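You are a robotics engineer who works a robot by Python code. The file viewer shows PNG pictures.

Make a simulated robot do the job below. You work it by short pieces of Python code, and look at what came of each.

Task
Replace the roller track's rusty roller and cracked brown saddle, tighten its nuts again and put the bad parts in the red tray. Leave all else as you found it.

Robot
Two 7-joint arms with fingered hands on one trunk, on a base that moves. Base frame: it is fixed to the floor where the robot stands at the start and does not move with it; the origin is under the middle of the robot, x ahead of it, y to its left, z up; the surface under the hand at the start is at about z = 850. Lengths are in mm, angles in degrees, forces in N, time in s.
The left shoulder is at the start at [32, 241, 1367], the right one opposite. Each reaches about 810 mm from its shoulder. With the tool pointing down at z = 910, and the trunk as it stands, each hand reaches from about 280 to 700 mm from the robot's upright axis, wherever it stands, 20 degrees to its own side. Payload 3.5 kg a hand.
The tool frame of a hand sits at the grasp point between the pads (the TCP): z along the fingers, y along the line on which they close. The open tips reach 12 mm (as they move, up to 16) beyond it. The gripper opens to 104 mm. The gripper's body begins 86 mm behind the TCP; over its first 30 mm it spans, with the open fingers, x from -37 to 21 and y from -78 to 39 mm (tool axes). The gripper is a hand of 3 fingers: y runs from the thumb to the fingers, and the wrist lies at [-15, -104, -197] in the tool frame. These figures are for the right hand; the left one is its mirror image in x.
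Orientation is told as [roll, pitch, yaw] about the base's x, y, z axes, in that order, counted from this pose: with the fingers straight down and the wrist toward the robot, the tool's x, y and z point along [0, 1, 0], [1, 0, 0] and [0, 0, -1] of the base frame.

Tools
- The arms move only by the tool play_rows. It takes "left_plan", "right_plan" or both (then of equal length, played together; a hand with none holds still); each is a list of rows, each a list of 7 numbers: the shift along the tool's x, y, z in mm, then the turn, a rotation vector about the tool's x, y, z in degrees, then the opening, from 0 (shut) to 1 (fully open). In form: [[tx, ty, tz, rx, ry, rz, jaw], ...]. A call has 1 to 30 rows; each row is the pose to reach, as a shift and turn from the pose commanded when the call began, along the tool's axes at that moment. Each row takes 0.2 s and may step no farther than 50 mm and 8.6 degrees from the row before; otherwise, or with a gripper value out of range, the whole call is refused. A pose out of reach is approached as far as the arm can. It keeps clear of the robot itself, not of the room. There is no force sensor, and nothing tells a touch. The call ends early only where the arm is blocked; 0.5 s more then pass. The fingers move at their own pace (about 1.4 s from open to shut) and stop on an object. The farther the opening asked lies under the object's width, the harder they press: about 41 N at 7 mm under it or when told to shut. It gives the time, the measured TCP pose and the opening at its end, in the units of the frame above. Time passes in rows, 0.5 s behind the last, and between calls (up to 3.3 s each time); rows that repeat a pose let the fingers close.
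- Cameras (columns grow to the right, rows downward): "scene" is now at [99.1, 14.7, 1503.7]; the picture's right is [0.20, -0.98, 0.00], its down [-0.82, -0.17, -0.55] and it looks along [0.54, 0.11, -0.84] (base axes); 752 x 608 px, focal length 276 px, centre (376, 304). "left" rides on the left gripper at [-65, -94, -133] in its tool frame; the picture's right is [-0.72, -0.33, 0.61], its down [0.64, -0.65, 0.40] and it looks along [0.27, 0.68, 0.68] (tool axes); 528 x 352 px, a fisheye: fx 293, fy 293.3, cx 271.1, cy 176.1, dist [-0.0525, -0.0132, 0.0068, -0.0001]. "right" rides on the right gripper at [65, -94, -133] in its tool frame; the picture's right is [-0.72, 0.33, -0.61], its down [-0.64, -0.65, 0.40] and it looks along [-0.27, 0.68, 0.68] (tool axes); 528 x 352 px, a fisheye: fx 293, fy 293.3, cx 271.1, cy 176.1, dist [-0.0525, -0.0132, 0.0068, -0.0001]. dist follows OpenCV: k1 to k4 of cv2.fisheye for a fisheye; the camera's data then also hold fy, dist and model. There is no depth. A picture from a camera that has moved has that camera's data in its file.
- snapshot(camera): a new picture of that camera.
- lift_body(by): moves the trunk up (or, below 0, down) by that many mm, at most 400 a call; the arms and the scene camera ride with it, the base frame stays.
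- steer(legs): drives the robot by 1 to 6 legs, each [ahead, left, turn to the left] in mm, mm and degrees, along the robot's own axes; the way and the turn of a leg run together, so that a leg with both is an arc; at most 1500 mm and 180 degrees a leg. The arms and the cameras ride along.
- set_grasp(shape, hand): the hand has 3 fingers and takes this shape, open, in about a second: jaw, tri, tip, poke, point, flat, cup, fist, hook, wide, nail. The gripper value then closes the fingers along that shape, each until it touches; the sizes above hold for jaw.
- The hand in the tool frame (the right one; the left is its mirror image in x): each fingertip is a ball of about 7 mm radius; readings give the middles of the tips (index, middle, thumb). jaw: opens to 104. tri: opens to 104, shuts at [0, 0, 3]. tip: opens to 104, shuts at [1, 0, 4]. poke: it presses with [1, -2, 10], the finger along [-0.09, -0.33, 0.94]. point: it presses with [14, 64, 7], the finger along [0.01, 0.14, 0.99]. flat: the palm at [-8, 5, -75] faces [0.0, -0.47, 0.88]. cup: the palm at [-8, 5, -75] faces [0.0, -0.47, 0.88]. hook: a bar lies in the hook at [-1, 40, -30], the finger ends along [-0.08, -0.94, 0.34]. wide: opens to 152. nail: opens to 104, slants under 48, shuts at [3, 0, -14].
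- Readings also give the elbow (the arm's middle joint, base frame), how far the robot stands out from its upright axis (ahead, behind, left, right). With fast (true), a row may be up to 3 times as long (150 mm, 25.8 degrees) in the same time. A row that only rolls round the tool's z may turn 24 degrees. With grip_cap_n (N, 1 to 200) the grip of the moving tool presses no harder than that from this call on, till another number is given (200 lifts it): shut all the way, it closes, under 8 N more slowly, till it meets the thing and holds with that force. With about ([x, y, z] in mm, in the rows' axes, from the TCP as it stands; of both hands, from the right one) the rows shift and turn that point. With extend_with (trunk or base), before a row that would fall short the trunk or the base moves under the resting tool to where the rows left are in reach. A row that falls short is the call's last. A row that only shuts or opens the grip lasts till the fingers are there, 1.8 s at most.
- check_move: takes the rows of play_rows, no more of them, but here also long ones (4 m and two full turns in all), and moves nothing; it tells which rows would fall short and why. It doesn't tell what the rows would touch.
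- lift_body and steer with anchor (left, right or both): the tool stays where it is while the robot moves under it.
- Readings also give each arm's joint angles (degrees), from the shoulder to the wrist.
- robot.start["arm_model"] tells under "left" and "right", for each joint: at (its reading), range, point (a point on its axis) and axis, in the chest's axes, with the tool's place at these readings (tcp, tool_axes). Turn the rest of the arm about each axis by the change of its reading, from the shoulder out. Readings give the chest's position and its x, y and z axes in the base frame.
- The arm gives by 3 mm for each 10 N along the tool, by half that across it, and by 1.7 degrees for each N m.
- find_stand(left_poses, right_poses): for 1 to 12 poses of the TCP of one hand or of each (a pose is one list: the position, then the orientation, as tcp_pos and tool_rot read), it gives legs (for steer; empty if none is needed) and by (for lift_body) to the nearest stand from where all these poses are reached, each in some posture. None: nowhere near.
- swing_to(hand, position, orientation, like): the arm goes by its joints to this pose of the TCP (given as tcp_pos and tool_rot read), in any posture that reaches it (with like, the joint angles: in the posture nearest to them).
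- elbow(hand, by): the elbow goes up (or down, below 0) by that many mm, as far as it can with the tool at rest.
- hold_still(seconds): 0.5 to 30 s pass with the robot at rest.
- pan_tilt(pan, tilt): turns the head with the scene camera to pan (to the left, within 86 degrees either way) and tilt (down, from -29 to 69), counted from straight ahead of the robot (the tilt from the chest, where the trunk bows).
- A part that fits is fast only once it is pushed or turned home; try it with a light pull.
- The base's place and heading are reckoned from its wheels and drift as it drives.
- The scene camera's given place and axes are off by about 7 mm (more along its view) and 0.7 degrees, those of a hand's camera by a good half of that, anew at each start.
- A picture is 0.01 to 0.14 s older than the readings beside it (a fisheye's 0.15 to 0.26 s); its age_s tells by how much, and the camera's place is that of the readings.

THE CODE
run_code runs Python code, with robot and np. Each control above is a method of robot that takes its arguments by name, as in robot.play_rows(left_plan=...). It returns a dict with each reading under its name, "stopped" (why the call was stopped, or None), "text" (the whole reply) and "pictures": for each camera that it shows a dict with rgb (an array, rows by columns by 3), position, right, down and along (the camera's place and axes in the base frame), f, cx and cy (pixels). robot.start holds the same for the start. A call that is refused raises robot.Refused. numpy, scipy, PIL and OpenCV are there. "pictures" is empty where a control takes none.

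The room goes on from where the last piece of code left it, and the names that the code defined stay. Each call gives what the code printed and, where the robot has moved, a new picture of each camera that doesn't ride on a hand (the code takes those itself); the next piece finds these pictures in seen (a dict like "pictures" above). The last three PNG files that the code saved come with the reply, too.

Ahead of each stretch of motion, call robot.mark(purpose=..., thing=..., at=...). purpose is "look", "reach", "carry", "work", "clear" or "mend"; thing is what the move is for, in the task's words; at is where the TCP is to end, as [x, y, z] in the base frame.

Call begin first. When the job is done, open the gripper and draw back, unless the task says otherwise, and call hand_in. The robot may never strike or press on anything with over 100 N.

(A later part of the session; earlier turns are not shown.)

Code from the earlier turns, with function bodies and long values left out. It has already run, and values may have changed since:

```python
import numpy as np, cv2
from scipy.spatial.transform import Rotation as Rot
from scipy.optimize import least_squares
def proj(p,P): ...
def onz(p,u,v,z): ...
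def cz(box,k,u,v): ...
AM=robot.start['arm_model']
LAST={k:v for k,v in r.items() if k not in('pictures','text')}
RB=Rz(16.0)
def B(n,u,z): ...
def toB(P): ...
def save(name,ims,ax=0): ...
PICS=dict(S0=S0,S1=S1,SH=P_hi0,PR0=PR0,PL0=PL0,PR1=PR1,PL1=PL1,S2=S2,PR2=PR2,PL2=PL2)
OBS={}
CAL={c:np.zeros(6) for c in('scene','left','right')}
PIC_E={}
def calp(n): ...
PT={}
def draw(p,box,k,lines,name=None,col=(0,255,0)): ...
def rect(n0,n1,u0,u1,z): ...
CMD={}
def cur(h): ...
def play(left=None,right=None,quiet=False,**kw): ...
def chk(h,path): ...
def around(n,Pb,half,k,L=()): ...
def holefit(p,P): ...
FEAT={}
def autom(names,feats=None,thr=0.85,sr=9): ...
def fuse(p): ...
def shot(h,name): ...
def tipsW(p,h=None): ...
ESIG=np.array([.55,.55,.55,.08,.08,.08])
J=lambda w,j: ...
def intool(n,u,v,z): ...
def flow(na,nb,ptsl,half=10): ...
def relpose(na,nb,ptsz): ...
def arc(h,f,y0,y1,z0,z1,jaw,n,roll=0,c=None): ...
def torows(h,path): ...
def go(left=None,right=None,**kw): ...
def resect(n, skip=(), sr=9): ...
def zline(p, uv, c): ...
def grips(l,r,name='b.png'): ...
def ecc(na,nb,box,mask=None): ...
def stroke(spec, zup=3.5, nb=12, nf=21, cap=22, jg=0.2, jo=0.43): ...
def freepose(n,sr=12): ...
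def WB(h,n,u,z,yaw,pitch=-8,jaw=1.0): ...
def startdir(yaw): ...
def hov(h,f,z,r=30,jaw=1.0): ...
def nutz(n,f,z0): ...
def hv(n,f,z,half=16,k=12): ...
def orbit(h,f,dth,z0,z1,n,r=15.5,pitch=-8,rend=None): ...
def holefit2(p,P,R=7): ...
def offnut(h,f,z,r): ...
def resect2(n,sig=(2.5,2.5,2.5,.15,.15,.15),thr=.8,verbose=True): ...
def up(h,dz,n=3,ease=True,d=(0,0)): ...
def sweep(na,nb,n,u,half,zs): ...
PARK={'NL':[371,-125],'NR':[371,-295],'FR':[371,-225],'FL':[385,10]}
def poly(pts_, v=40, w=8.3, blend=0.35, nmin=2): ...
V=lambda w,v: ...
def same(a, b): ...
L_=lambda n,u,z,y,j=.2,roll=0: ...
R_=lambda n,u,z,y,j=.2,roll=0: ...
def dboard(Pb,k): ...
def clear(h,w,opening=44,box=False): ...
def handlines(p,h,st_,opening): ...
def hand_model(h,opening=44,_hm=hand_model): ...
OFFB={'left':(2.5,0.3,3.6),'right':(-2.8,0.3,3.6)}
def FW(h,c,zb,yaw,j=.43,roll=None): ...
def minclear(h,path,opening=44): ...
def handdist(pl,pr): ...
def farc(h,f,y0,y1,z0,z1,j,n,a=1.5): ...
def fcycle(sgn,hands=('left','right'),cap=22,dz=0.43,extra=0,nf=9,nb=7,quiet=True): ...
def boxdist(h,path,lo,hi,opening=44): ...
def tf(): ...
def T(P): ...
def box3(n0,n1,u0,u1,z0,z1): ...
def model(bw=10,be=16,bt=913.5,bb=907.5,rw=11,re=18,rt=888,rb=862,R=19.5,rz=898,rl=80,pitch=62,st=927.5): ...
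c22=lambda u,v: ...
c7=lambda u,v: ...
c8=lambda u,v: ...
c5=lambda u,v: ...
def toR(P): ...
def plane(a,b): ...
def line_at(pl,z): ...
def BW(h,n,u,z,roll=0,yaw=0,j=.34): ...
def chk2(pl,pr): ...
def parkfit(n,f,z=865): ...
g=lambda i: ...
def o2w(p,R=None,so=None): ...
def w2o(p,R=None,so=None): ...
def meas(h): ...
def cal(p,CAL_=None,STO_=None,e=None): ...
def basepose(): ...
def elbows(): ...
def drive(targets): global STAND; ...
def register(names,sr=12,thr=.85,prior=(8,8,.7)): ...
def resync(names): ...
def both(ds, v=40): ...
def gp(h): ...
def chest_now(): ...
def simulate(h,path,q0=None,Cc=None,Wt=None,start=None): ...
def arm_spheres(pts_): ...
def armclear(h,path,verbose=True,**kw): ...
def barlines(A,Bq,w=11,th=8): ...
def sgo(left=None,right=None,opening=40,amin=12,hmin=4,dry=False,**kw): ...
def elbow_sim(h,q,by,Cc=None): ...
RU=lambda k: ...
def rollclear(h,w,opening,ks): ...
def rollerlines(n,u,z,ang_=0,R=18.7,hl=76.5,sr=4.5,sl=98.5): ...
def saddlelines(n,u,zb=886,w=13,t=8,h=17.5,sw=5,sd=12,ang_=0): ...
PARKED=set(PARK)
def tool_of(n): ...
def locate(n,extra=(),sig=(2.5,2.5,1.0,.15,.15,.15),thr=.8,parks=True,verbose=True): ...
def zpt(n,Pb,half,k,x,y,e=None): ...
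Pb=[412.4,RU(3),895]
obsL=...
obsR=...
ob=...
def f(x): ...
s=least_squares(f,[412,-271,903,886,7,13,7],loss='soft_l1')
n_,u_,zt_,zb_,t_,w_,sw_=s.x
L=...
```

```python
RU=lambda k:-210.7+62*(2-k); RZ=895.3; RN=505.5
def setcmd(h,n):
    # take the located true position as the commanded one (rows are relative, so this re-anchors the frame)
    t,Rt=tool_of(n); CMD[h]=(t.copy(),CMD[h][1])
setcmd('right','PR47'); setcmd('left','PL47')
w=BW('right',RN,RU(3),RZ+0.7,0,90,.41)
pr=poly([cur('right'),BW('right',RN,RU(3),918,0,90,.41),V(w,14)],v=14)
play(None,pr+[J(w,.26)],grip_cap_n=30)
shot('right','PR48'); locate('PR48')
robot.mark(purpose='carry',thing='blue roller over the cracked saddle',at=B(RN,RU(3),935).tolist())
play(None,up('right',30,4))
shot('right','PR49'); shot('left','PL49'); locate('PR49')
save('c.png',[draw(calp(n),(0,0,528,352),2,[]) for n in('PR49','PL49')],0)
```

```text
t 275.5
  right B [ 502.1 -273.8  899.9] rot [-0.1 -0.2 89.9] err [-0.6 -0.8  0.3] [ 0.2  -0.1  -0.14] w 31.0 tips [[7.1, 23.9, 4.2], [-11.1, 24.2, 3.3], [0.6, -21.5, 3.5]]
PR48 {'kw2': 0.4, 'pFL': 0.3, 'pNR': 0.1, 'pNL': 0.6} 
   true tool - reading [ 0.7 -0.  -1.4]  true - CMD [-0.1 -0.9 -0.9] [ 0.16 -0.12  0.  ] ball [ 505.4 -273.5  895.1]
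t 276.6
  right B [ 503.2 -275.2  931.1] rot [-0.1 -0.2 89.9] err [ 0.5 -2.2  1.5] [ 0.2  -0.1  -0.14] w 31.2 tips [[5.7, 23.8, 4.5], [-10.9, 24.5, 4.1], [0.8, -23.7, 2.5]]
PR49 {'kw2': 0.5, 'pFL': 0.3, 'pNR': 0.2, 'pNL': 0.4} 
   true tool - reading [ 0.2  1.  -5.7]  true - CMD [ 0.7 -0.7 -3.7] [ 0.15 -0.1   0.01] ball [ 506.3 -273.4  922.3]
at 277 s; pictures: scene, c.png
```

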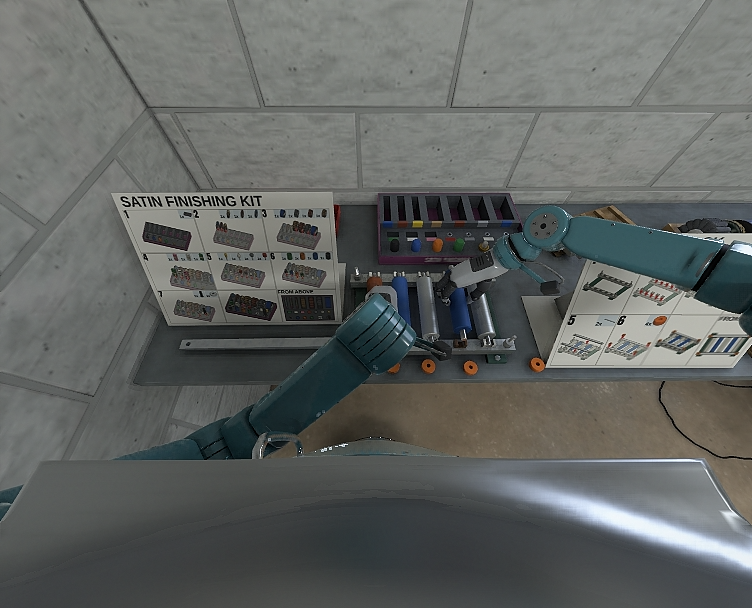

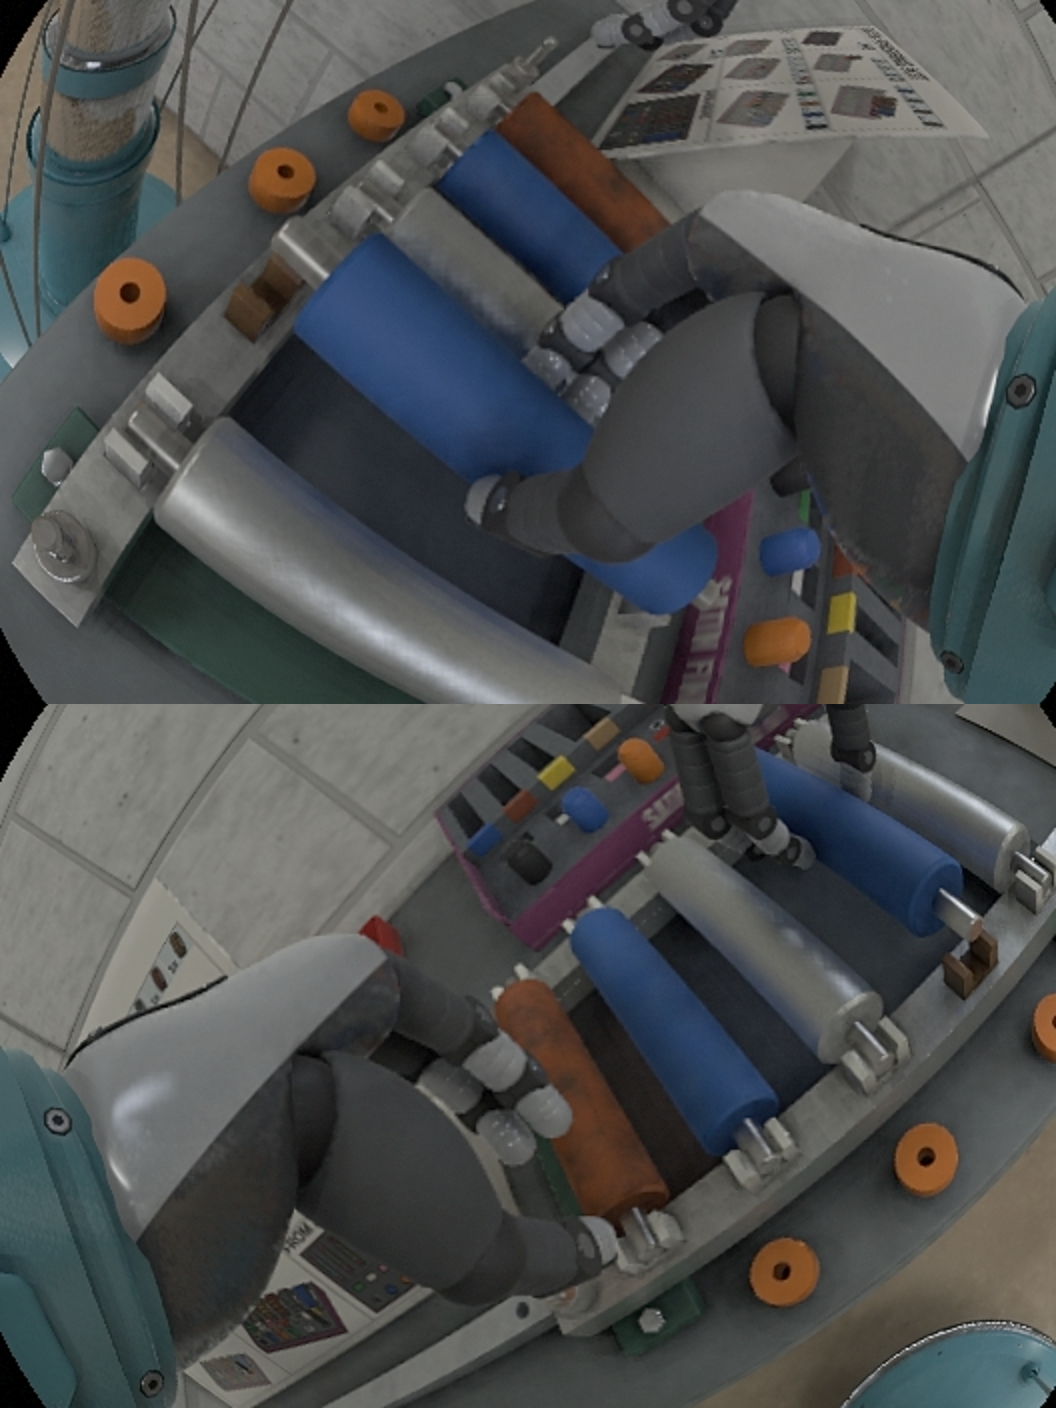

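```python
shot('right','PR50'); locate('PR50')
SAD=(412.6,-272.9)
c=cur('right'); pr=poly([c,up('right',40)[-1],BW('right',440,-350,1000,0,75,.26),BW('right',320,-450,1010,0,45,.26)],v=40)
c=cur('left'); wl=BW('left',SAD[0],SAD[1],922,0,-90,.34)
pl=poly([c,BW('left',412,-150,975,0,-45,.34),BW('left',412,-255,950,0,-85,.34),wl],v=30)
pl,pr=same(pl,pr)
sgo(pl,pr,dry=True); chk2(pl,pr)
for x in simulate('left',pl)[::3]: print(x[1][3].round(),x[0].round())
print(AM['left']['range'],AM['right']['range']); print({k:v for k,v in LAST.items() if 'stand' in k or 'chest' in k or 'out' in k})
```

```text
PR50 {'kw2': 0.6, 'pFL': 0.3, 'pNR': 0.2, 'pNL': 0.5} 
   true tool - reading [ 0.2  1.  -5.7]  true - CMD [ 0.8 -0.7 -3.6] [ 0.15 -0.09  0.01] ball [ 506.3 -273.4  922.4]
 arm left {'bench': (97, 7)} ik err 0.2 end elbow [ 289.   75. 1102.] q [ 40. -10. -62.  73.  45. -66. -29.]
  hand left rows 13 board 0 (121.1, [12.0, 40.0, -18.0]) wall 454
 arm right {'boardR': (45, 0)} ik err 0.2 end elbow [  30. -620. 1354.] q [ 67. 109. -98. 133.  96. -27. -35.]
  hand right rows 13 board 0 (39.6, [-15.0, -104.0, -197.0]) wall 361
  hands apart 80.0
every row is in reach
[ 185.  129. 1037.] [  16.   -0.  -54.  118.  -19. -102.   45.]
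[ 209.  148. 1043.] [ 21.   3. -54. 118.  -1. -92.  30.]
[ 241.  150. 1057.] [ 27.   4. -55. 111.  17. -83.  12.]
[ 277.  114. 1083.] [ 36.  -3. -59.  92.  35. -74. -10.]
[ 289.   75. 1102.] [ 40. -10. -62.  73.  45. -66. -29.]
[[-66.0, 170.0], [-23.0, 147.0], [-147.0, 147.0], [2.0, 144.0], [-164.0, 164.0], [-115.0, 115.0], [-172.0, 172.0]] [[-66.0, 170.0], [-23.0, 147.0], [-147.0, 147.0], [2.0, 144.0], [-164.0, 164.0], [-115.0, 115.0], [-172.0, 172.0]]
{'stands out': [509.0, 240.0, 303.0, 506.0], 'chest position': [100.8, -59.4, 1327.5], 'chest axes': [[0.9611, 0.2715, -0.051], [-0.2718, 0.9623, 0.0001], [0.0491, 0.0138, 0.9987]], "left joints allow a turn about the tool's z of": [260.0, 0.0], "right joints allow a turn about the tool's z of": [30.0, -130.0]}
at 277 s; pictures: scene
```

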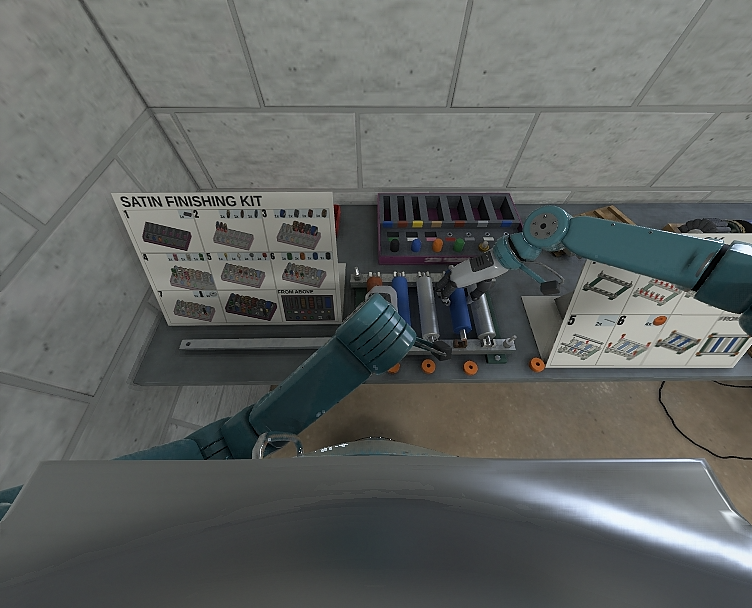

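```python
robot.mark(purpose='reach',thing='cracked brown saddle',at=B(*SAD,898).tolist())
sgo(pl,pr)
shot('left','PL51'); shot('right','PR51'); locate('PL51')
SD=dict(w=12.8,t=6.8,h=16.3,sw=8.2,sd=12)
S=[(l,(0,255,0)) for l in saddlelines(*SAD,885.2,**SD)]
save('c.png',[draw(calp(n),(0,0,528,352),2,[]) for n in('PL51','PR51')],0)
save('b.png',[around('PL51',[*SAD,895],40,9,l) for l in([],S)],1)
```

```text
arm left {'bench': (97, 7)} ik err 0.2 end elbow [ 289.   75. 1102.] q [ 40. -10. -62.  73.  45. -66. -29.]
  hand left rows 13 board 0 (121.1, [12.0, 40.0, -18.0]) wall 454
 arm right {'boardR': (45, 0)} ik err 0.2 end elbow [  30. -620. 1354.] q [ 67. 109. -98. 133.  96. -27. -35.]
  hand right rows 13 board 0 (39.6, [-15.0, -104.0, -197.0]) wall 361
  hands apart 80.0
t 279.7
  left B [ 410.1 -275.   926.5] rot [  0.1   0.2 -90.1] err [ 0.  -2.4  0.9] [ 0.2  -0.1  -0.14] w 34.4 tips [[-6.3, 24.0, 3.7], [11.0, 25.0, 3.9], [0.6, -26.6, 3.3]]
  right B [ 317.2 -450.  1013.8] rot [ 0.1  0.1 45.1] err [-0.6 -1.8  0.2] [-0.    0.14  0.06] w 30.4 tips [[6.6, 23.9, 4.0], [-10.9, 24.5, 4.1], [0.6, -23.2, 4.0]]
{'left': [314.0, 87.0, 1126.0], 'right': [27.0, -620.0, 1351.0]}
PL51 {'bR': 0.1, 'pFL': 0.2, 'pNR': 0.2, 'pFR': 0.5} 
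   true tool - reading [-0.5 -0.6  0.2]  true - CMD [-0.1 -3.3  0.5] [ 0.02 -0.04  0.14] ball [ 412.5 -276.2  922.5]
at 280 s; pictures: scene, c.png, b.png
```

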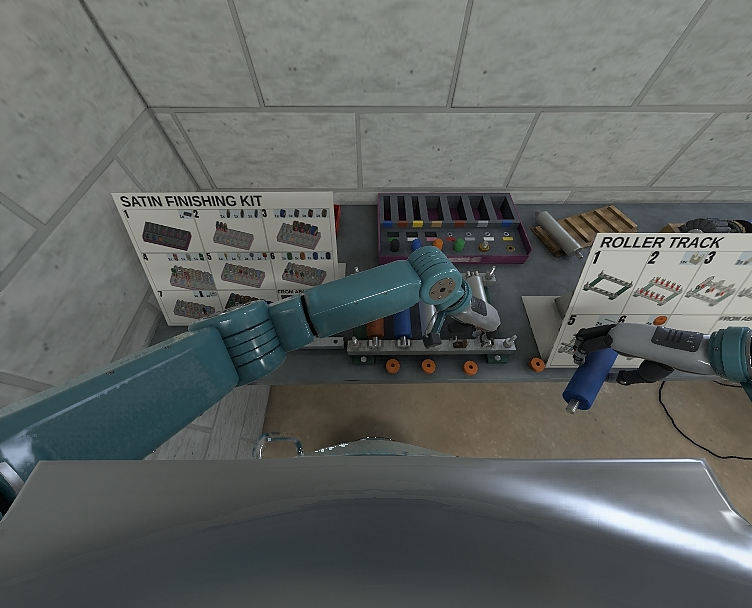

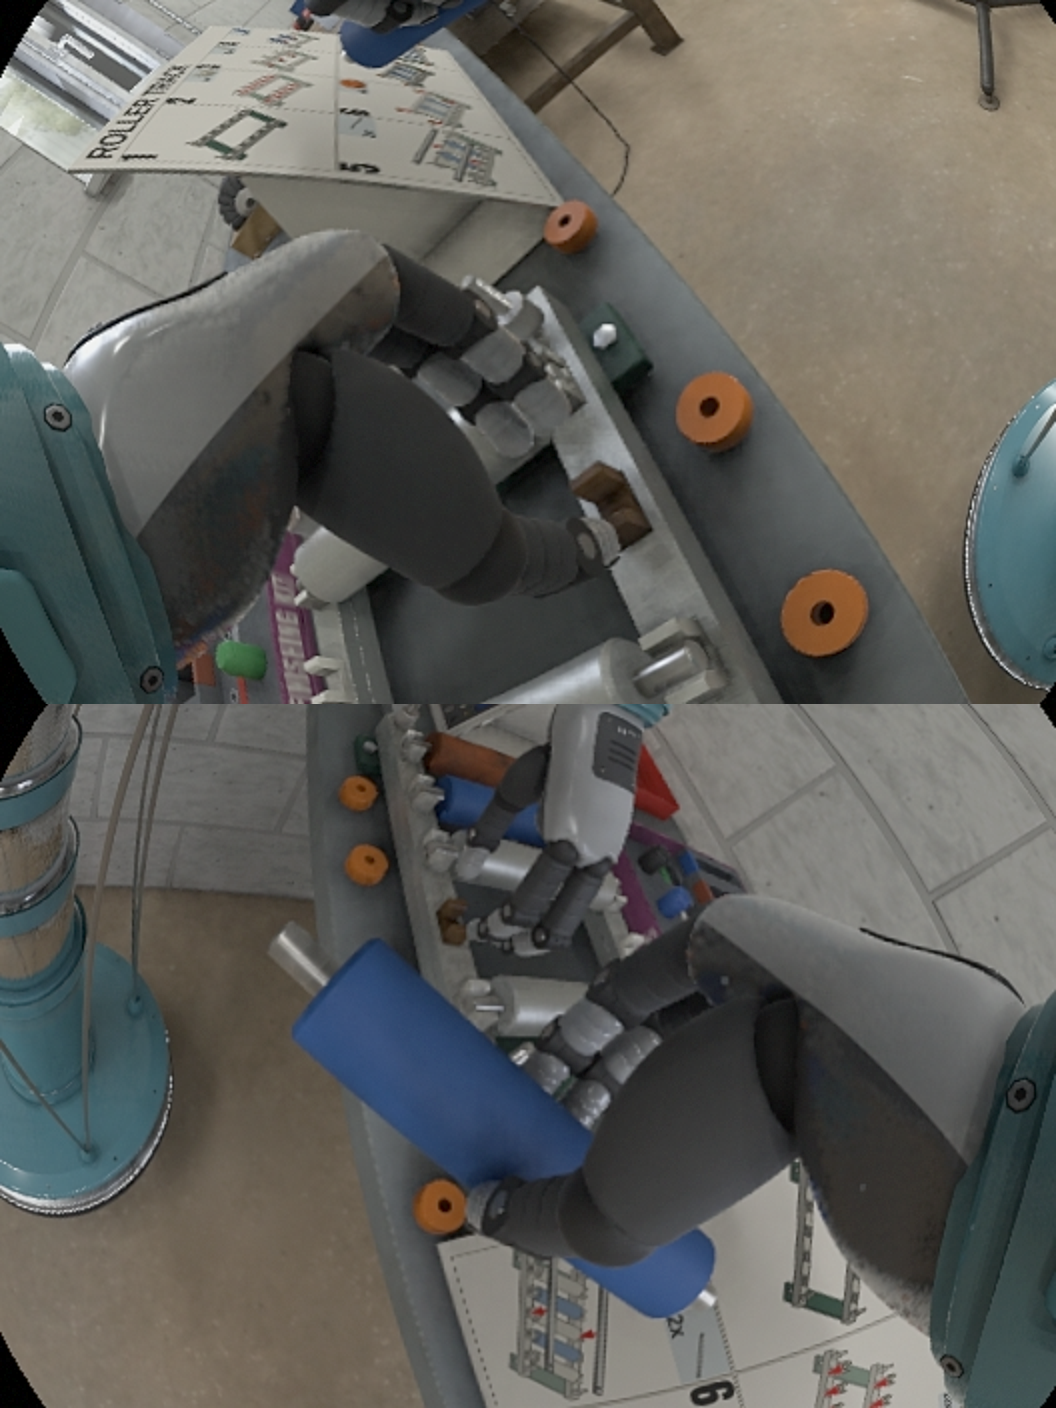

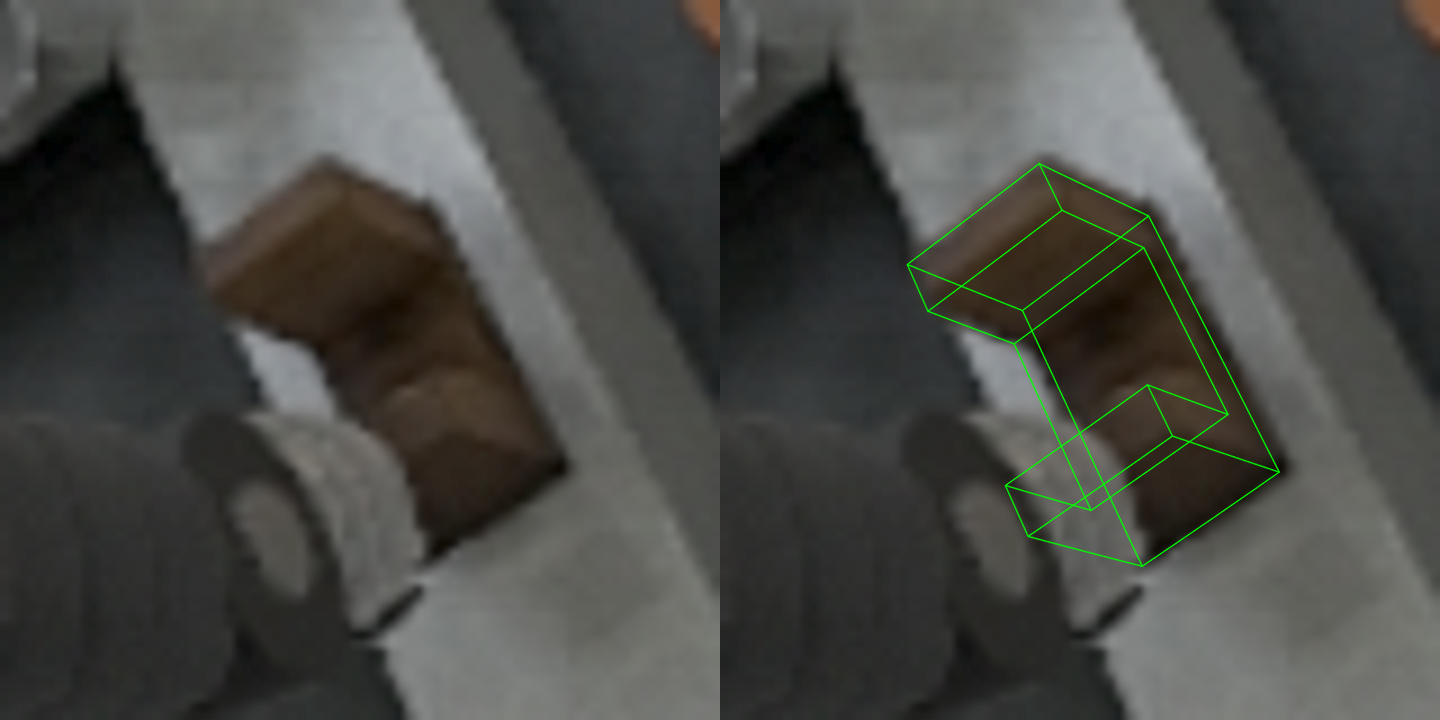

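```python
setcmd('left','PL51')
w=BW('left',SAD[0],SAD[1]-0.2,894.6,0,-90,.34)
pl=poly([cur('left'),BW('left',SAD[0],SAD[1]-0.2,910,0,-90,.34),V(w,12)],v=12)
play(pl+[J(w,.15)],None,grip_cap_n=20)
shot('left','PL52'); locate('PL52')
robot.mark(purpose='work',thing='cracked brown saddle',at=B(*SAD,925).tolist())
play(up('left',24,6),None)
shot('left','PL53'); shot('right','PR53'); locate('PL53')
save('b.png',[draw(PICS[n],(220,160,350,290),6,[]) for n in('PL52','PL53')],1)
save('c.png',[around('PR53',[*SAD,905],50,8)],1)
```

```text
t 282.1
  left B [ 411.8 -271.6  897.4] rot [  0.1   0.1 -89.9] err [ 1.7  1.2 -0.8] [ 0.1  -0.1   0.06] w 19.8 tips [[-6.2, 15.4, 4.3], [11.2, 16.9, 3.5], [0.6, -16.9, 1.9]]
PL52 {'bR': 0.4, 'pFL': 0.1, 'pNR': 0.2, 'pFR': 0.2} 
   true tool - reading [-0.1 -1.2 -0.6]  true - CMD [ 1.  -0.1 -0.8] [ 0.08 -0.09  0.01] ball [ 413.6 -273.2  893.8]
t 283.8
  left B [ 411.  -272.2  923. ] rot [  0.    0.1 -89.9] err [0.9 0.6 0.8] [0.1  0.   0.06] w 18.3 tips [[-5.4, 16.2, 3.7], [10.8, 14.2, 2.7], [0.0, -14.6, 1.9]]
PL53 {'bR': 0.3, 'pFL': 0.2, 'pNR': 0.3, 'pFR': 0.3} 
   true tool - reading [-0.7 -1.3 -1.2]  true - CMD [ 0.8 -0.3 -0.9] [ 0.1   0.04 -0.05] ball [ 413.3 -273.4  917.7]
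at 284 s; pictures: scene, b.png, c.png
```

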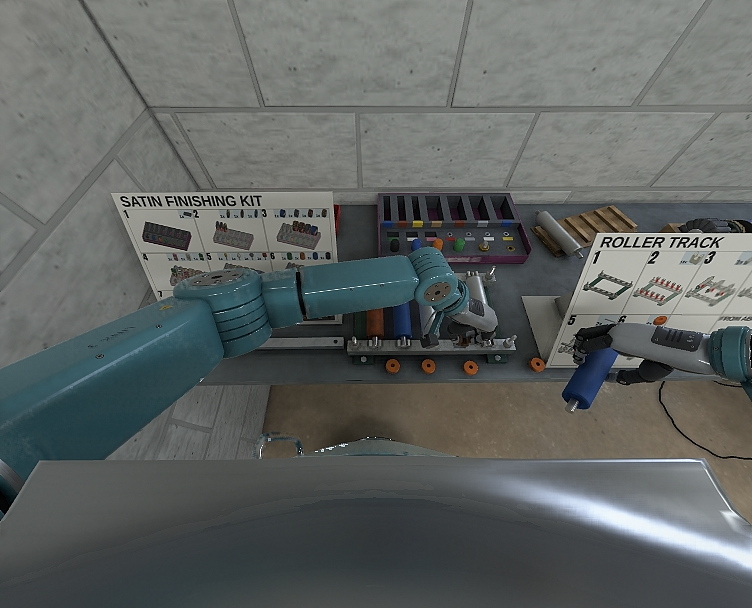

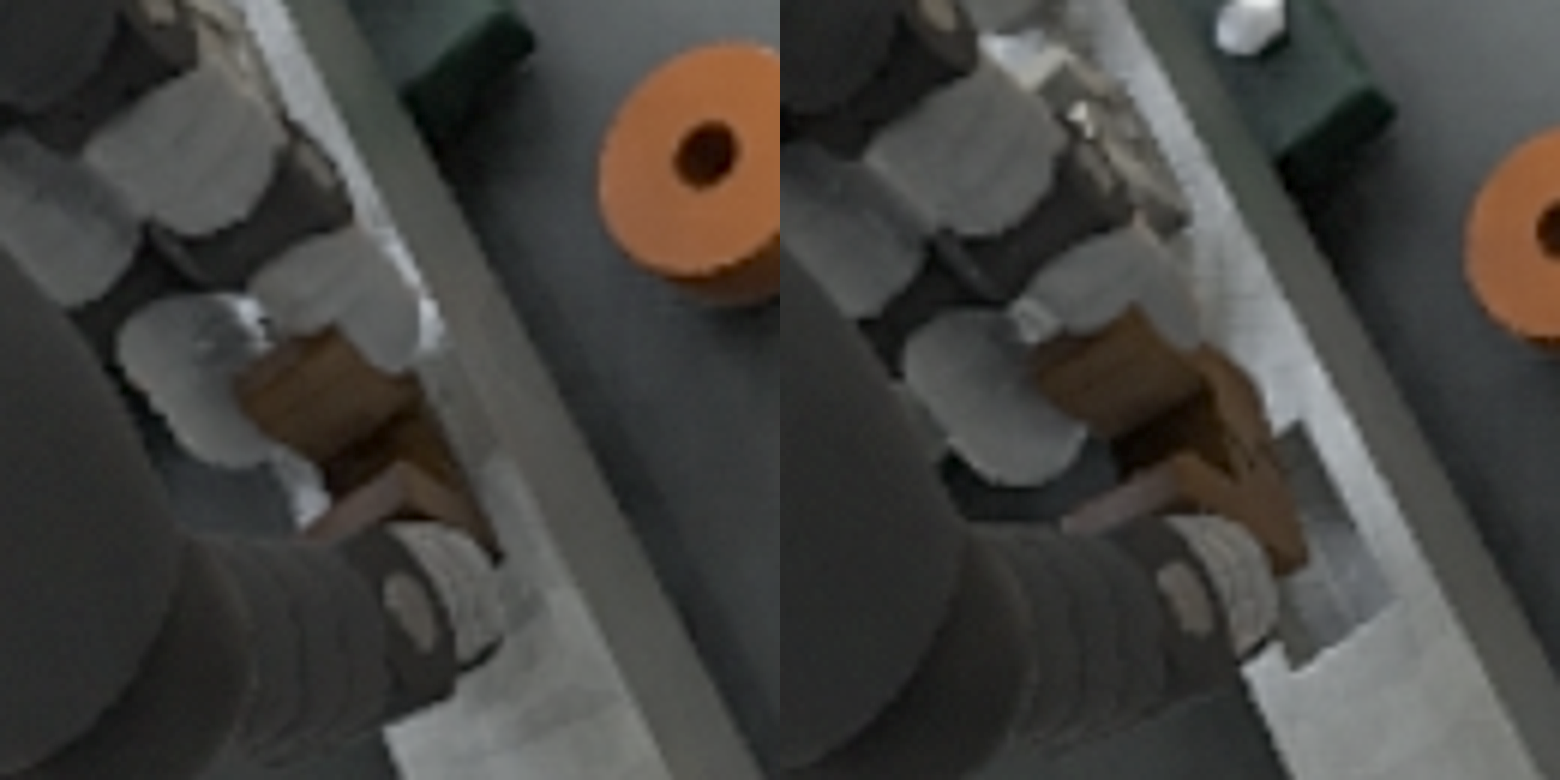

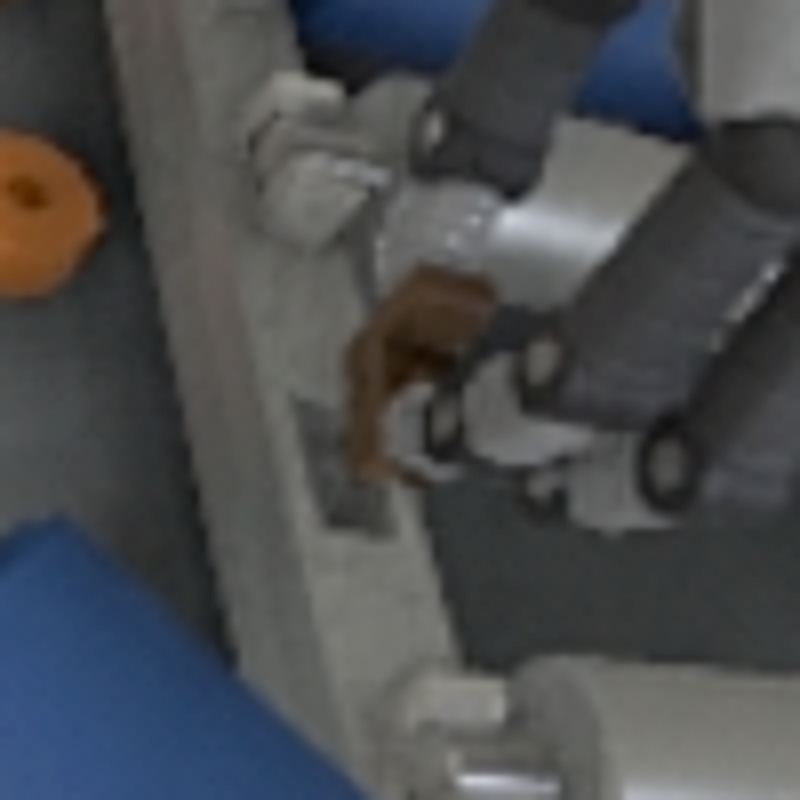

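```python
locate('PR53')
box=(255,195,335,285)
S=[(rect(SAD[0]-7,SAD[0]+7,SAD[1]-13.2,SAD[1]+13.2,885.2),(0,255,0))]
def enh(im): 
    im=im.astype(float); lo,hi=np.percentile(im,(1,99.5)); return (255*np.clip((im-lo)/(hi-lo),0,1)).astype(np.uint8)
save('b.png',[enh(draw(calp('PL53'),box,11,l)) for l in([],S)],1)
save('c.png',[enh(around('PR53',[*SAD,895],25,16,l)) for l in([],S)],1)
```

```text
PR53 {'bL': 0.3, 'pFL': 0.3, 'pNL': 0.1, 'pFR': 0.1} 
   true tool - reading [-0.9 -1.2 -0.1]  true - CMD [-0.5 -2.1  0.8] [-0.02  0.27  0.12] ball [ 319.4 -452.1 1010.7]
at 284 s; pictures: b.png, c.png
```

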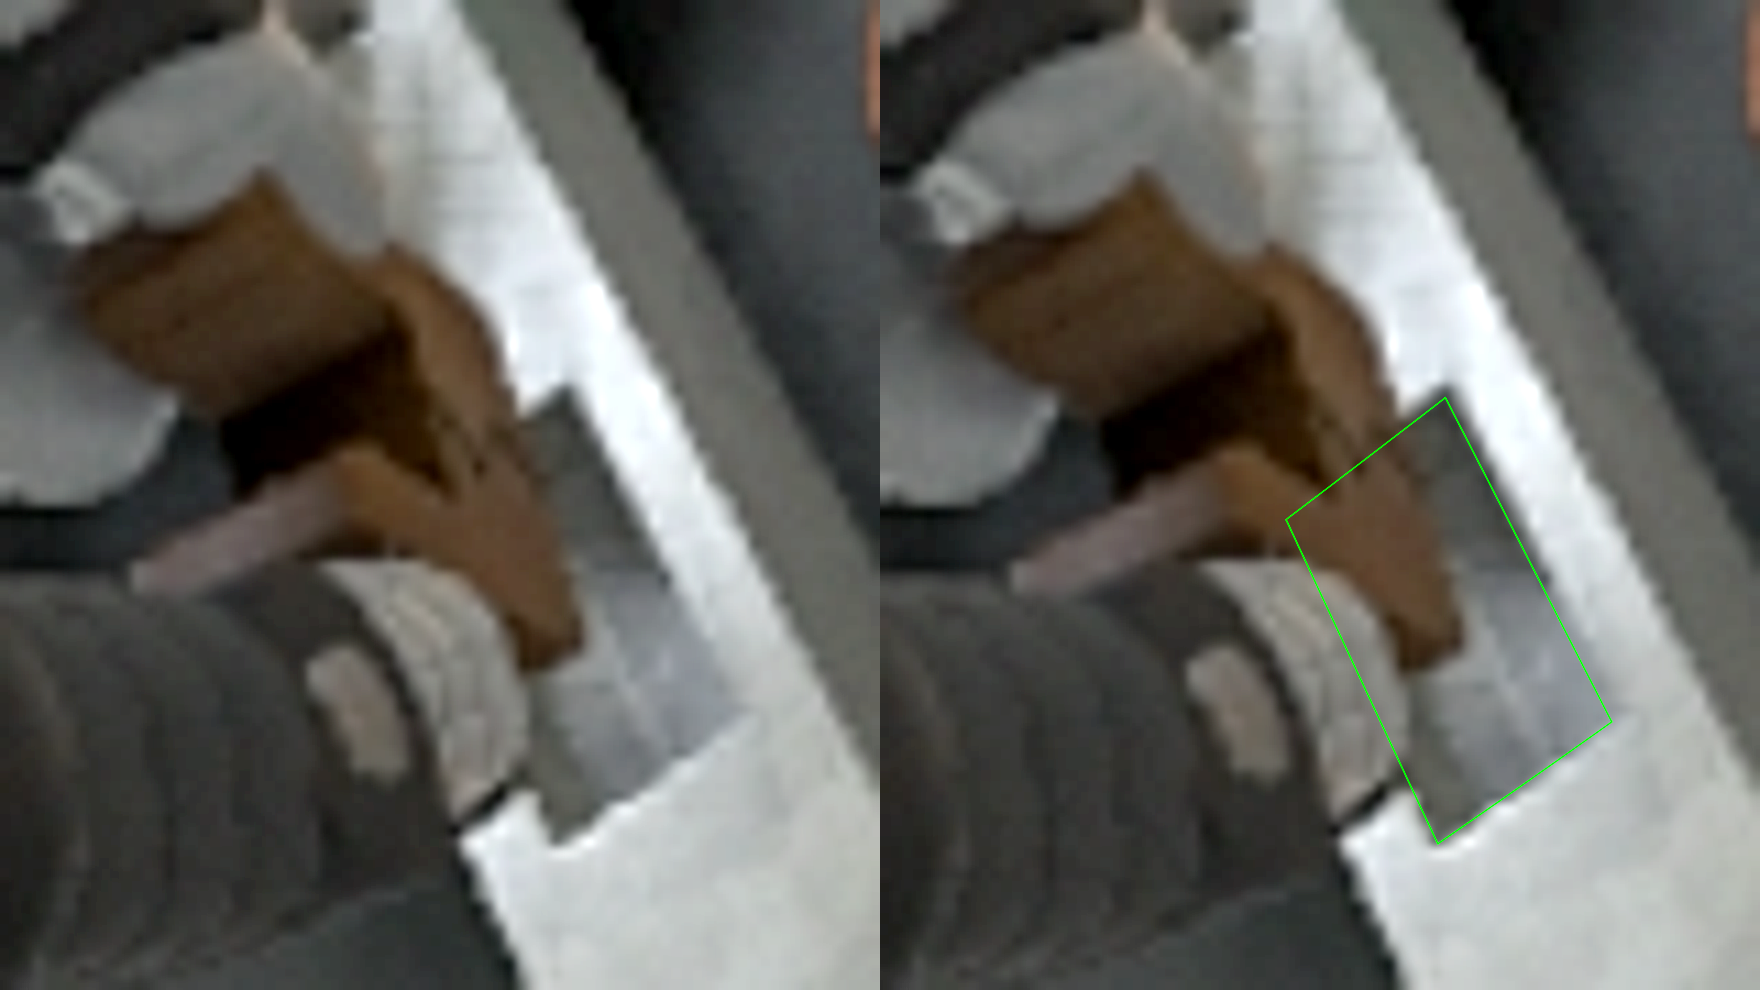

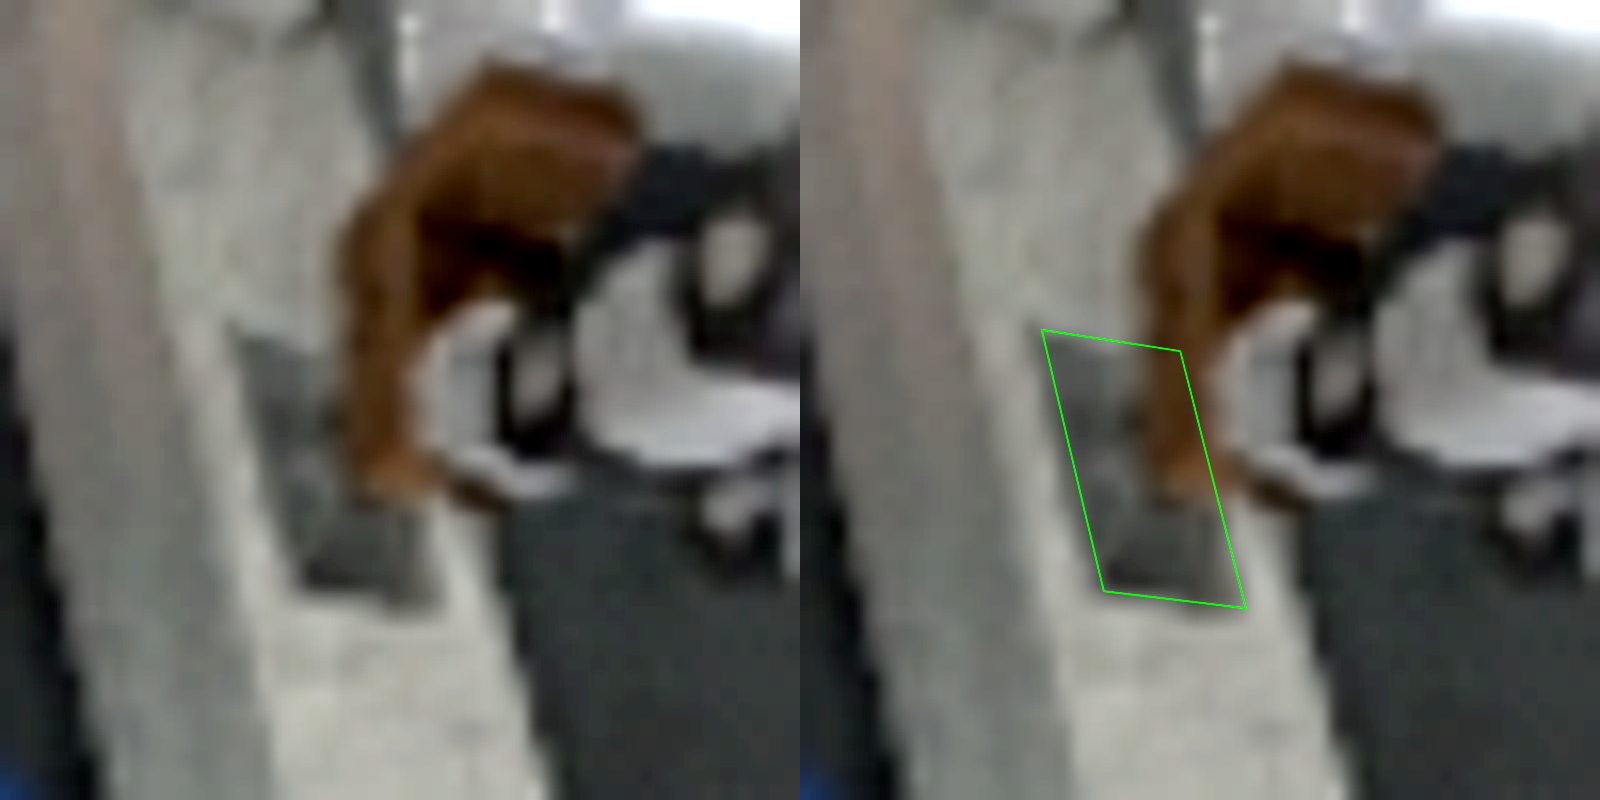

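```python
p=calp('PL53')
print('pocket',[toB(onz(p,*cz(box,11,*c),885.2)).round(1).tolist() for c in [(570,385),(750,712),(558,850)]])
pr_=calp('PR53'); uv=proj(pr_,B(*SAD,895)).round().astype(int); bR=(uv[0]-25,uv[1]-25)
print('pocket R',[toB(onz(pr_,*cz(bR,16,*c),885.2)).round(1).tolist() for c in [(228,322),(302,595),(445,615)]])
def sadpose(x): return np.array(x[:3]),Rot.from_rotvec(np.radians(x[3:6])).as_matrix()
def spts(x,keys):
    c,R=sadpose(x); H,sd=x[6:8]; t,w,sw=6.8,12.8,8.2
    return np.array([[k[0]*t,np.sign(k[1])*(w if abs(k[1])==1 else sw),{0:0,1:-sd,2:-H}[k[2]]] for k in keys])@R.T+c
oL={(-1,-.5,0):(262,190),(-1,-.5,1):(400,322),(-1,.5,0):(370,445),(-1,1,0):(340,500),(-1,1,2):(582,645),(1,-.5,0):(80,300),(1,-.5,1):(215,425),(1,.5,0):(128,570)}
oR={(-1,1,0):(490,62),(1,1,0):(635,95),(1,.5,0):(640,150),(-1,1,2):(338,245),(-1,-1,2):(358,490),(-1,.5,1):(418,215)}
def f(x): return np.r_[(proj(p,spts(x,oL)@RB.T)-np.array([cz(box,11,*v) for v in oL.values()])).ravel(),(proj(pr_,spts(x,oR)@RB.T)-np.array([cz(bR,16,*v) for v in oR.values()])).ravel()]
s=least_squares(f,[412.6,-273,925,0,0,0,24,13],loss='soft_l1'); print(s.x.round(1),np.abs(s.fun).round(1))
def sadlines(x,H=None):
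    c,R=sadpose(x); H=x[6] if H is None else H; sd=x[7] if len(x)>7 else 13
    return [l@R.T+c for l in saddlelines(0,0,-H,12.8,6.8,H,8.2,sd)]
save('b.png',[enh(draw(calp('PL53'),box,11,sadlines(s.x))),enh(draw(pr_,(bR[0],bR[1],bR[0]+50,bR[1]+55),18,sadlines(s.x)))],1)
```

```text
pocket [[404.9, -286.6, 885.2], [404.2, -259.5, 885.2], [419.8, -259.3, 885.2]]
pocket R [[404.4, -259.1, 885.2], [405.4, -286.5, 885.2], [419.4, -286.8, 885.2]]
[ 409.2 -276.4  925.5    4.4   -5.2   -5.1   24.9   15. ] [0.3 1.  0.4 1.3 3.1 0.8 1.6 0.6 0.2 0.8 0.8 1.8 0.3 0.7 0.2 1.4 0.1 0.2 0.3 0.2 0.4 0.4 0.5 0.7 1.  0.6 0.8 0. ]
at 284 s; pictures: b.png
```

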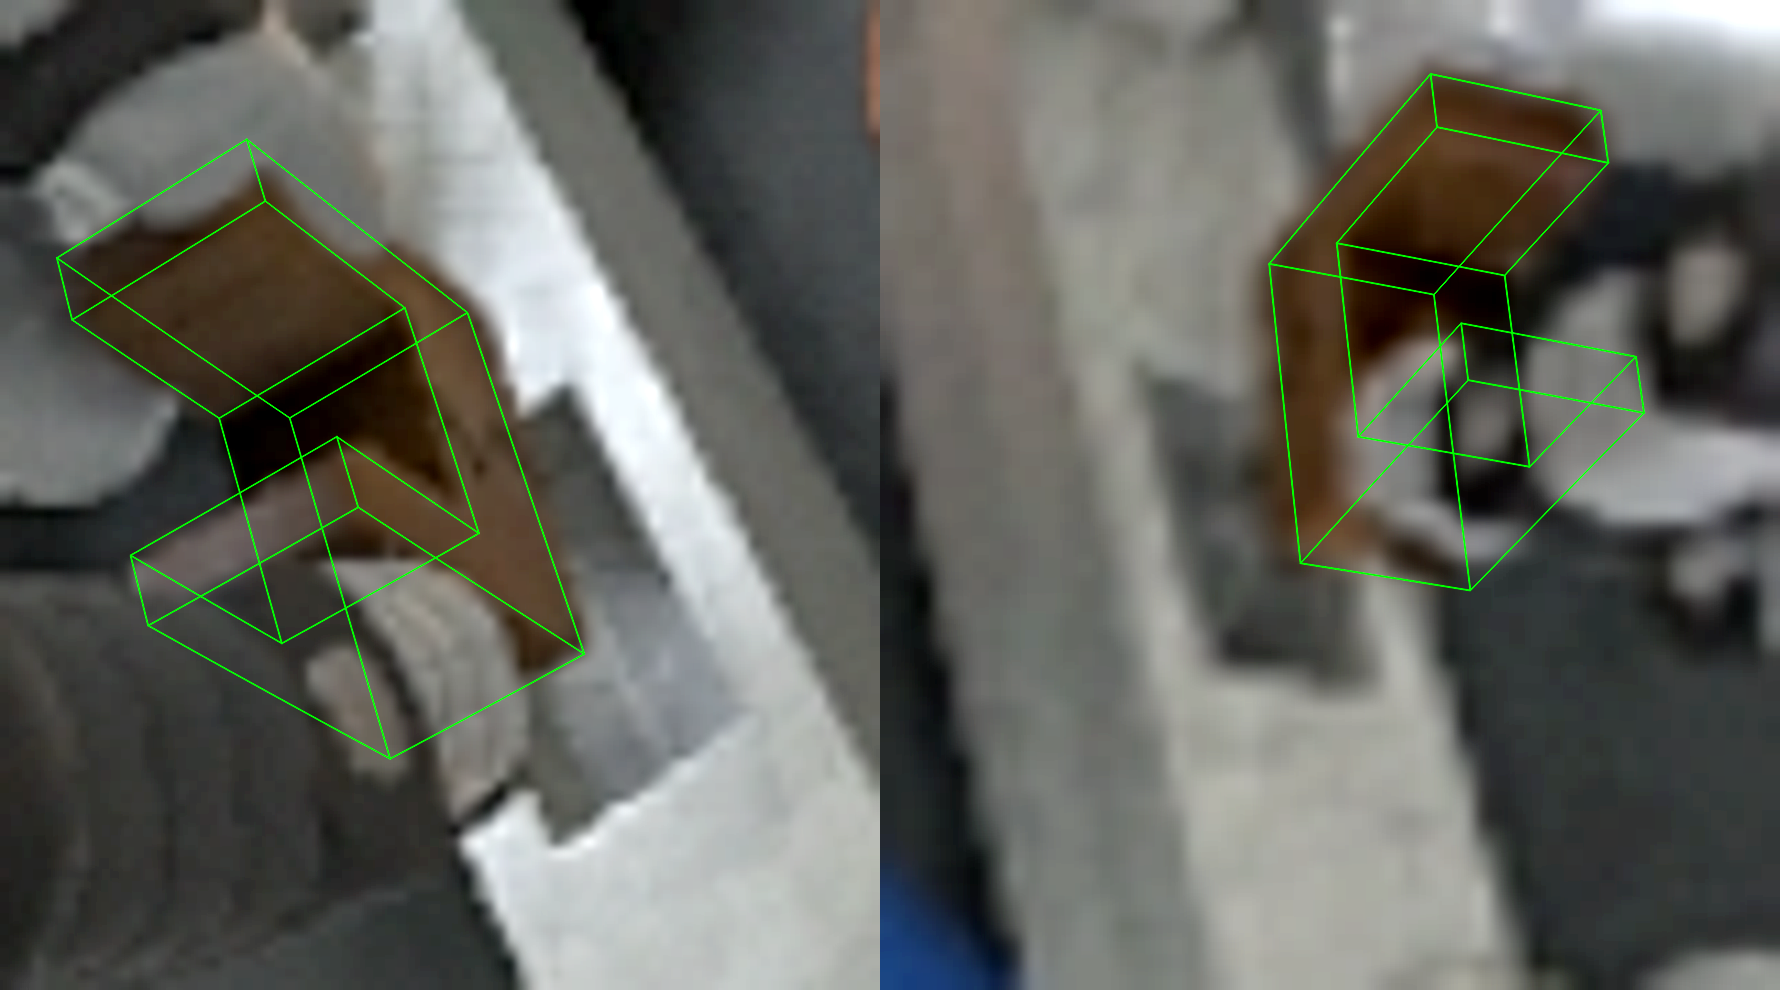

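```python
POCK=(412.2,-273.0)
SP=(381,110)
robot.mark(purpose='carry',thing='cracked brown saddle',at=B(*SP,872).tolist())
c=cur('left'); w=BW('left',*SP,869.0,0,-40,.15)
pl=poly([c,BW('left',405,-265,960,0,-88,.15),BW('left',385,-30,965,0,-55,.15),BW('left',*SP,930,0,-40,.15),BW('left',*SP,885,0,-40,.15),V(w,9)],v=45)
pl+=[J(w,.34)]
print(boxdist('left',pl,[408,-47,850],[416,-38,927],30).min(),boxdist('left',pl,[419,-13,850],[441,358,868],36).min())
sgo(pl,None,opening=34,dry=True); chk('left',pl[:30])
w2=BW('left',RN,RU(0),932,0,-90,.41)
p2=poly([pl[-1],BW('left',*SP,930,0,-40,.36),BW('left',420,0,970,0,-65,.41),BW('left',RN-8,RU(0),965,0,-88,.41),w2],v=45)
sgo(pl+p2,None,dry=True)
print(minclear('left',[BW('left',RN,RU(0),z,0,-90,.41) for z in(932,896)]))
```

```text
28.3 4.3
 arm left {'wallL': (-30, 10), 'bench': (105, 13)} ik err 0.2 end elbow [ 186.  410. 1186.] q [ 32.  63. -78. 122.  18. -38.  41.]
  hand left rows 15 board 13 (66.7, [12.0, 36.0, -18.0]) wall 215
Traceback (most recent call last):
  File "code113", line 8, in <module>
    sgo(pl,None,opening=34,dry=True); chk('left',pl[:30])
    ~~~^^^^^^^^^^^^^^^^^^^^^^^^^^^^^
  File "code88", line 13, in sgo
    if not ok: raise RuntimeError('too close')
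               ^^^^^^^^^^^^^^^^^^^^^^^^^^^^^^^
RuntimeError: too close
at 284 s; pictures: none, as the robot has not moved
```

```python
for SP,y in (((374,55),-30),((374,55),0),((374,55),15),((374,30),-10),((374,-5),-10)):
    w=BW('left',*SP,869.0,0,y,.15)
    pl=poly([c,BW('left',405,-265,960,0,-88,.15),BW('left',380,-50,962,0,y-15,.15),BW('left',*SP,930,0,y,.15),BW('left',*SP,885,0,y,.15),V(w,9)],v=45)+[J(w,.34)]
    p2=poly([pl[-1],BW('left',*SP,930,0,y,.36),BW('left',420,-25,975,0,-45,.41),BW('left',RN-8,RU(0),965,0,-88,.41),w2],v=45)
    print(SP,y,boxdist('left',pl+p2,[408,-47,850],[416,-38,927],30).min(),boxdist('left',pl,[419,-13,850],[441,358,868],36).min(),minclear('left',p2))
    armclear('left',pl+p2)
print(elbows(),LAST['left_joint angles'])
```

```text
Traceback (most recent call last):
  File "code114", line 4, in <module>
    p2=poly([pl[-1],BW('left',*SP,930,0,y,.36),BW('left',420,-25,975,0,-45,.41),BW('left',RN-8,RU(0),965,0,-88,.41),w2],v=45)
                                                                                                                    ^^
NameError: name 'w2' is not defined
at 284 s; pictures: none, as the robot has not moved
```

```python
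w2=BW('left',RN,RU(0),932,0,-90,.41)
for SP,y in (((374,55),-30),((374,55),0),((374,55),15),((374,30),-10),((374,-5),-10)):
    w=BW('left',*SP,869.0,0,y,.15)
    pl=poly([c,BW('left',405,-265,960,0,-88,.15),BW('left',380,-50,962,0,y-15,.15),BW('left',*SP,930,0,y,.15),BW('left',*SP,885,0,y,.15),V(w,9)],v=45)+[J(w,.34)]
    p2=poly([pl[-1],BW('left',*SP,930,0,y,.36),BW('left',420,-25,975,0,-45,.41),BW('left',RN-8,RU(0),965,0,-88,.41),w2],v=45)
    print(SP,y,boxdist('left',pl+p2,[408,-47,850],[416,-38,927],30).min(),boxdist('left',pl,[419,-13,850],[441,358,868],36).min(),minclear('left',p2))
    armclear('left',pl+p2)
print(elbows(),LAST['left_joint angles'])
```

```text
(374, 55) -30 22.9 9.3 (10, (37.9, [-2.0, -44.0, -22.0]))
 arm left {'wallL': (7, 9), 'boardL': (68, 24), 'bench': (111, 12)} ik err 0.2 end elbow [ 356.  240. 1185.] q [ 63.  22. -82.  81.  86. -51. -40.]
(374, 55) 0 23.4 9.7 (14, (37.9, [-2.0, -44.0, -22.0]))
 arm left {'wallL': (46, 20), 'boardL': (68, 32), 'bench': (119, 9)} ik err 0.2 end elbow [ 358.  241. 1188.] q [ 64.  22. -84.  81.  87. -50. -40.]
(374, 55) 15 23.7 8.6 (15, (37.9, [-2.0, -44.0, -22.0]))
 arm left {'wallL': (56, 27), 'boardL': (68, 35), 'bench': (108, 11)} ik err 0.2 end elbow [ 357.  240. 1187.] q [ 64.  22. -83.  81.  87. -51. -40.]
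(374, 30) -10 19.7 8.8 (12, (37.9, [-2.0, -44.0, -22.0]))
 arm left {'wallL': (51, 18), 'boardL': (68, 28), 'bench': (118, 14)} ik err 0.2 end elbow [ 357.  240. 1187.] q [ 64.  22. -83.  81.  87. -51. -40.]
(374, -5) -10 4.5 8.8 (12, (37.9, [-2.0, -44.0, -22.0]))
 arm left {'wallL': (60, 21), 'boardL': (68, 28), 'bench': (118, 14)} ik err 0.2 end elbow [ 357.  240. 1187.] q [ 64.  22. -83.  81.  87. -51. -40.]
{'left': [345.0, 95.0, 1157.0], 'right': [30.0, -621.0, 1354.0]} [58.0, -5.7, -86.5, 71.8, 64.2, -49.7, -15.7]
at 284 s; pictures: none, as the robot has not moved
```

```python
SP,y=(374,42),-5
robot.mark(purpose='carry',thing='cracked brown saddle',at=B(*SP,872).tolist())
w=BW('left',*SP,869.0,0,y,.15)
pl=poly([c,BW('left',405,-265,960,0,-88,.15),BW('left',380,-50,962,0,y-15,.15),BW('left',*SP,930,0,y,.15),BW('left',*SP,885,0,y,.15),V(w,9)],v=45)+[J(w,.34)]
sgo(pl,None,opening=34)
shot('left','PL54')
robot.mark(purpose='reach',thing='rusty roller',at=B(RN,RU(0),899).tolist())
p2=poly([cur('left'),BW('left',*SP,930,0,y,.36),BW('left',420,-25,975,0,-45,.41),BW('left',RN-8,RU(0),965,0,-88,.41),w2],v=45)
sgo(p2,None)
shot('left','PL55'); locate('PL55')
L=[]
for k in range(5): L+=[(l,(255,0,255)) for l in rollerlines(RN,RU(k),RZ,sr=6)]
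save('c.png',[draw(calp('PL54'),(0,0,528,352),2,[]),draw(calp('PL55'),(0,0,528,352),2,L)],0)
```

```text
arm left {'wallL': (51, 12), 'bench': (119, 15)} ik err 0.2 end elbow [ 209.  334. 1107.] q [ 28.  42. -80. 125.  -5. -79.  80.]
  hand left rows 17 board 15 (70.2, [12.0, 36.0, -18.0]) wall 338
t 288.4
  left B [373.2  39.3 872. ] rot [ 0.   0.3 -4.9] err [-0.3 -0.3 -0.6] [0.03 0.3  0.06] w 32.9 tips [[-6.0, 25.5, 4.8], [11.0, 24.1, 3.9], [-0.1, -25.2, 2.6]]
{'left': [212.0, 333.0, 1109.0], 'right': [30.0, -621.0, 1354.0]}
 arm left {'wallL': (49, 2), 'boardL': (68, 13)} ik err 0.2 end elbow [ 357.  240. 1188.] q [ 64.  22. -84.  81.  87. -51. -40.]
  hand left rows 14 board 13 (39.4, [-2.0, -42.0, -22.0]) wall 338
t 291.6
  left B [503.6 -86.6 934.5] rot [ -0.1  -0.1 -90. ] err [ 0.6 -0.2 -1.1] [-0.1   0.1  -0.04] w 41.5 tips [[-6.6, 28.0, 4.2], [10.6, 28.5, 4.6], [-0.1, -29.4, 2.7]]
{'left': [357.0, 241.0, 1185.0], 'right': [30.0, -621.0, 1354.0]}
PL55 {'kw2': 0.9, 'pFL': 0.3, 'pNR': 0.1, 'pNL': 0.2, 'pFR': 0.5} 
   true tool - reading [-1.8 -0.1  5.4]  true - CMD [-0.8  0.   4.4] [-0.23  0.4   0.32] ball [504.6 -86.7 936.4]
at 292 s; pictures: scene, c.png
```

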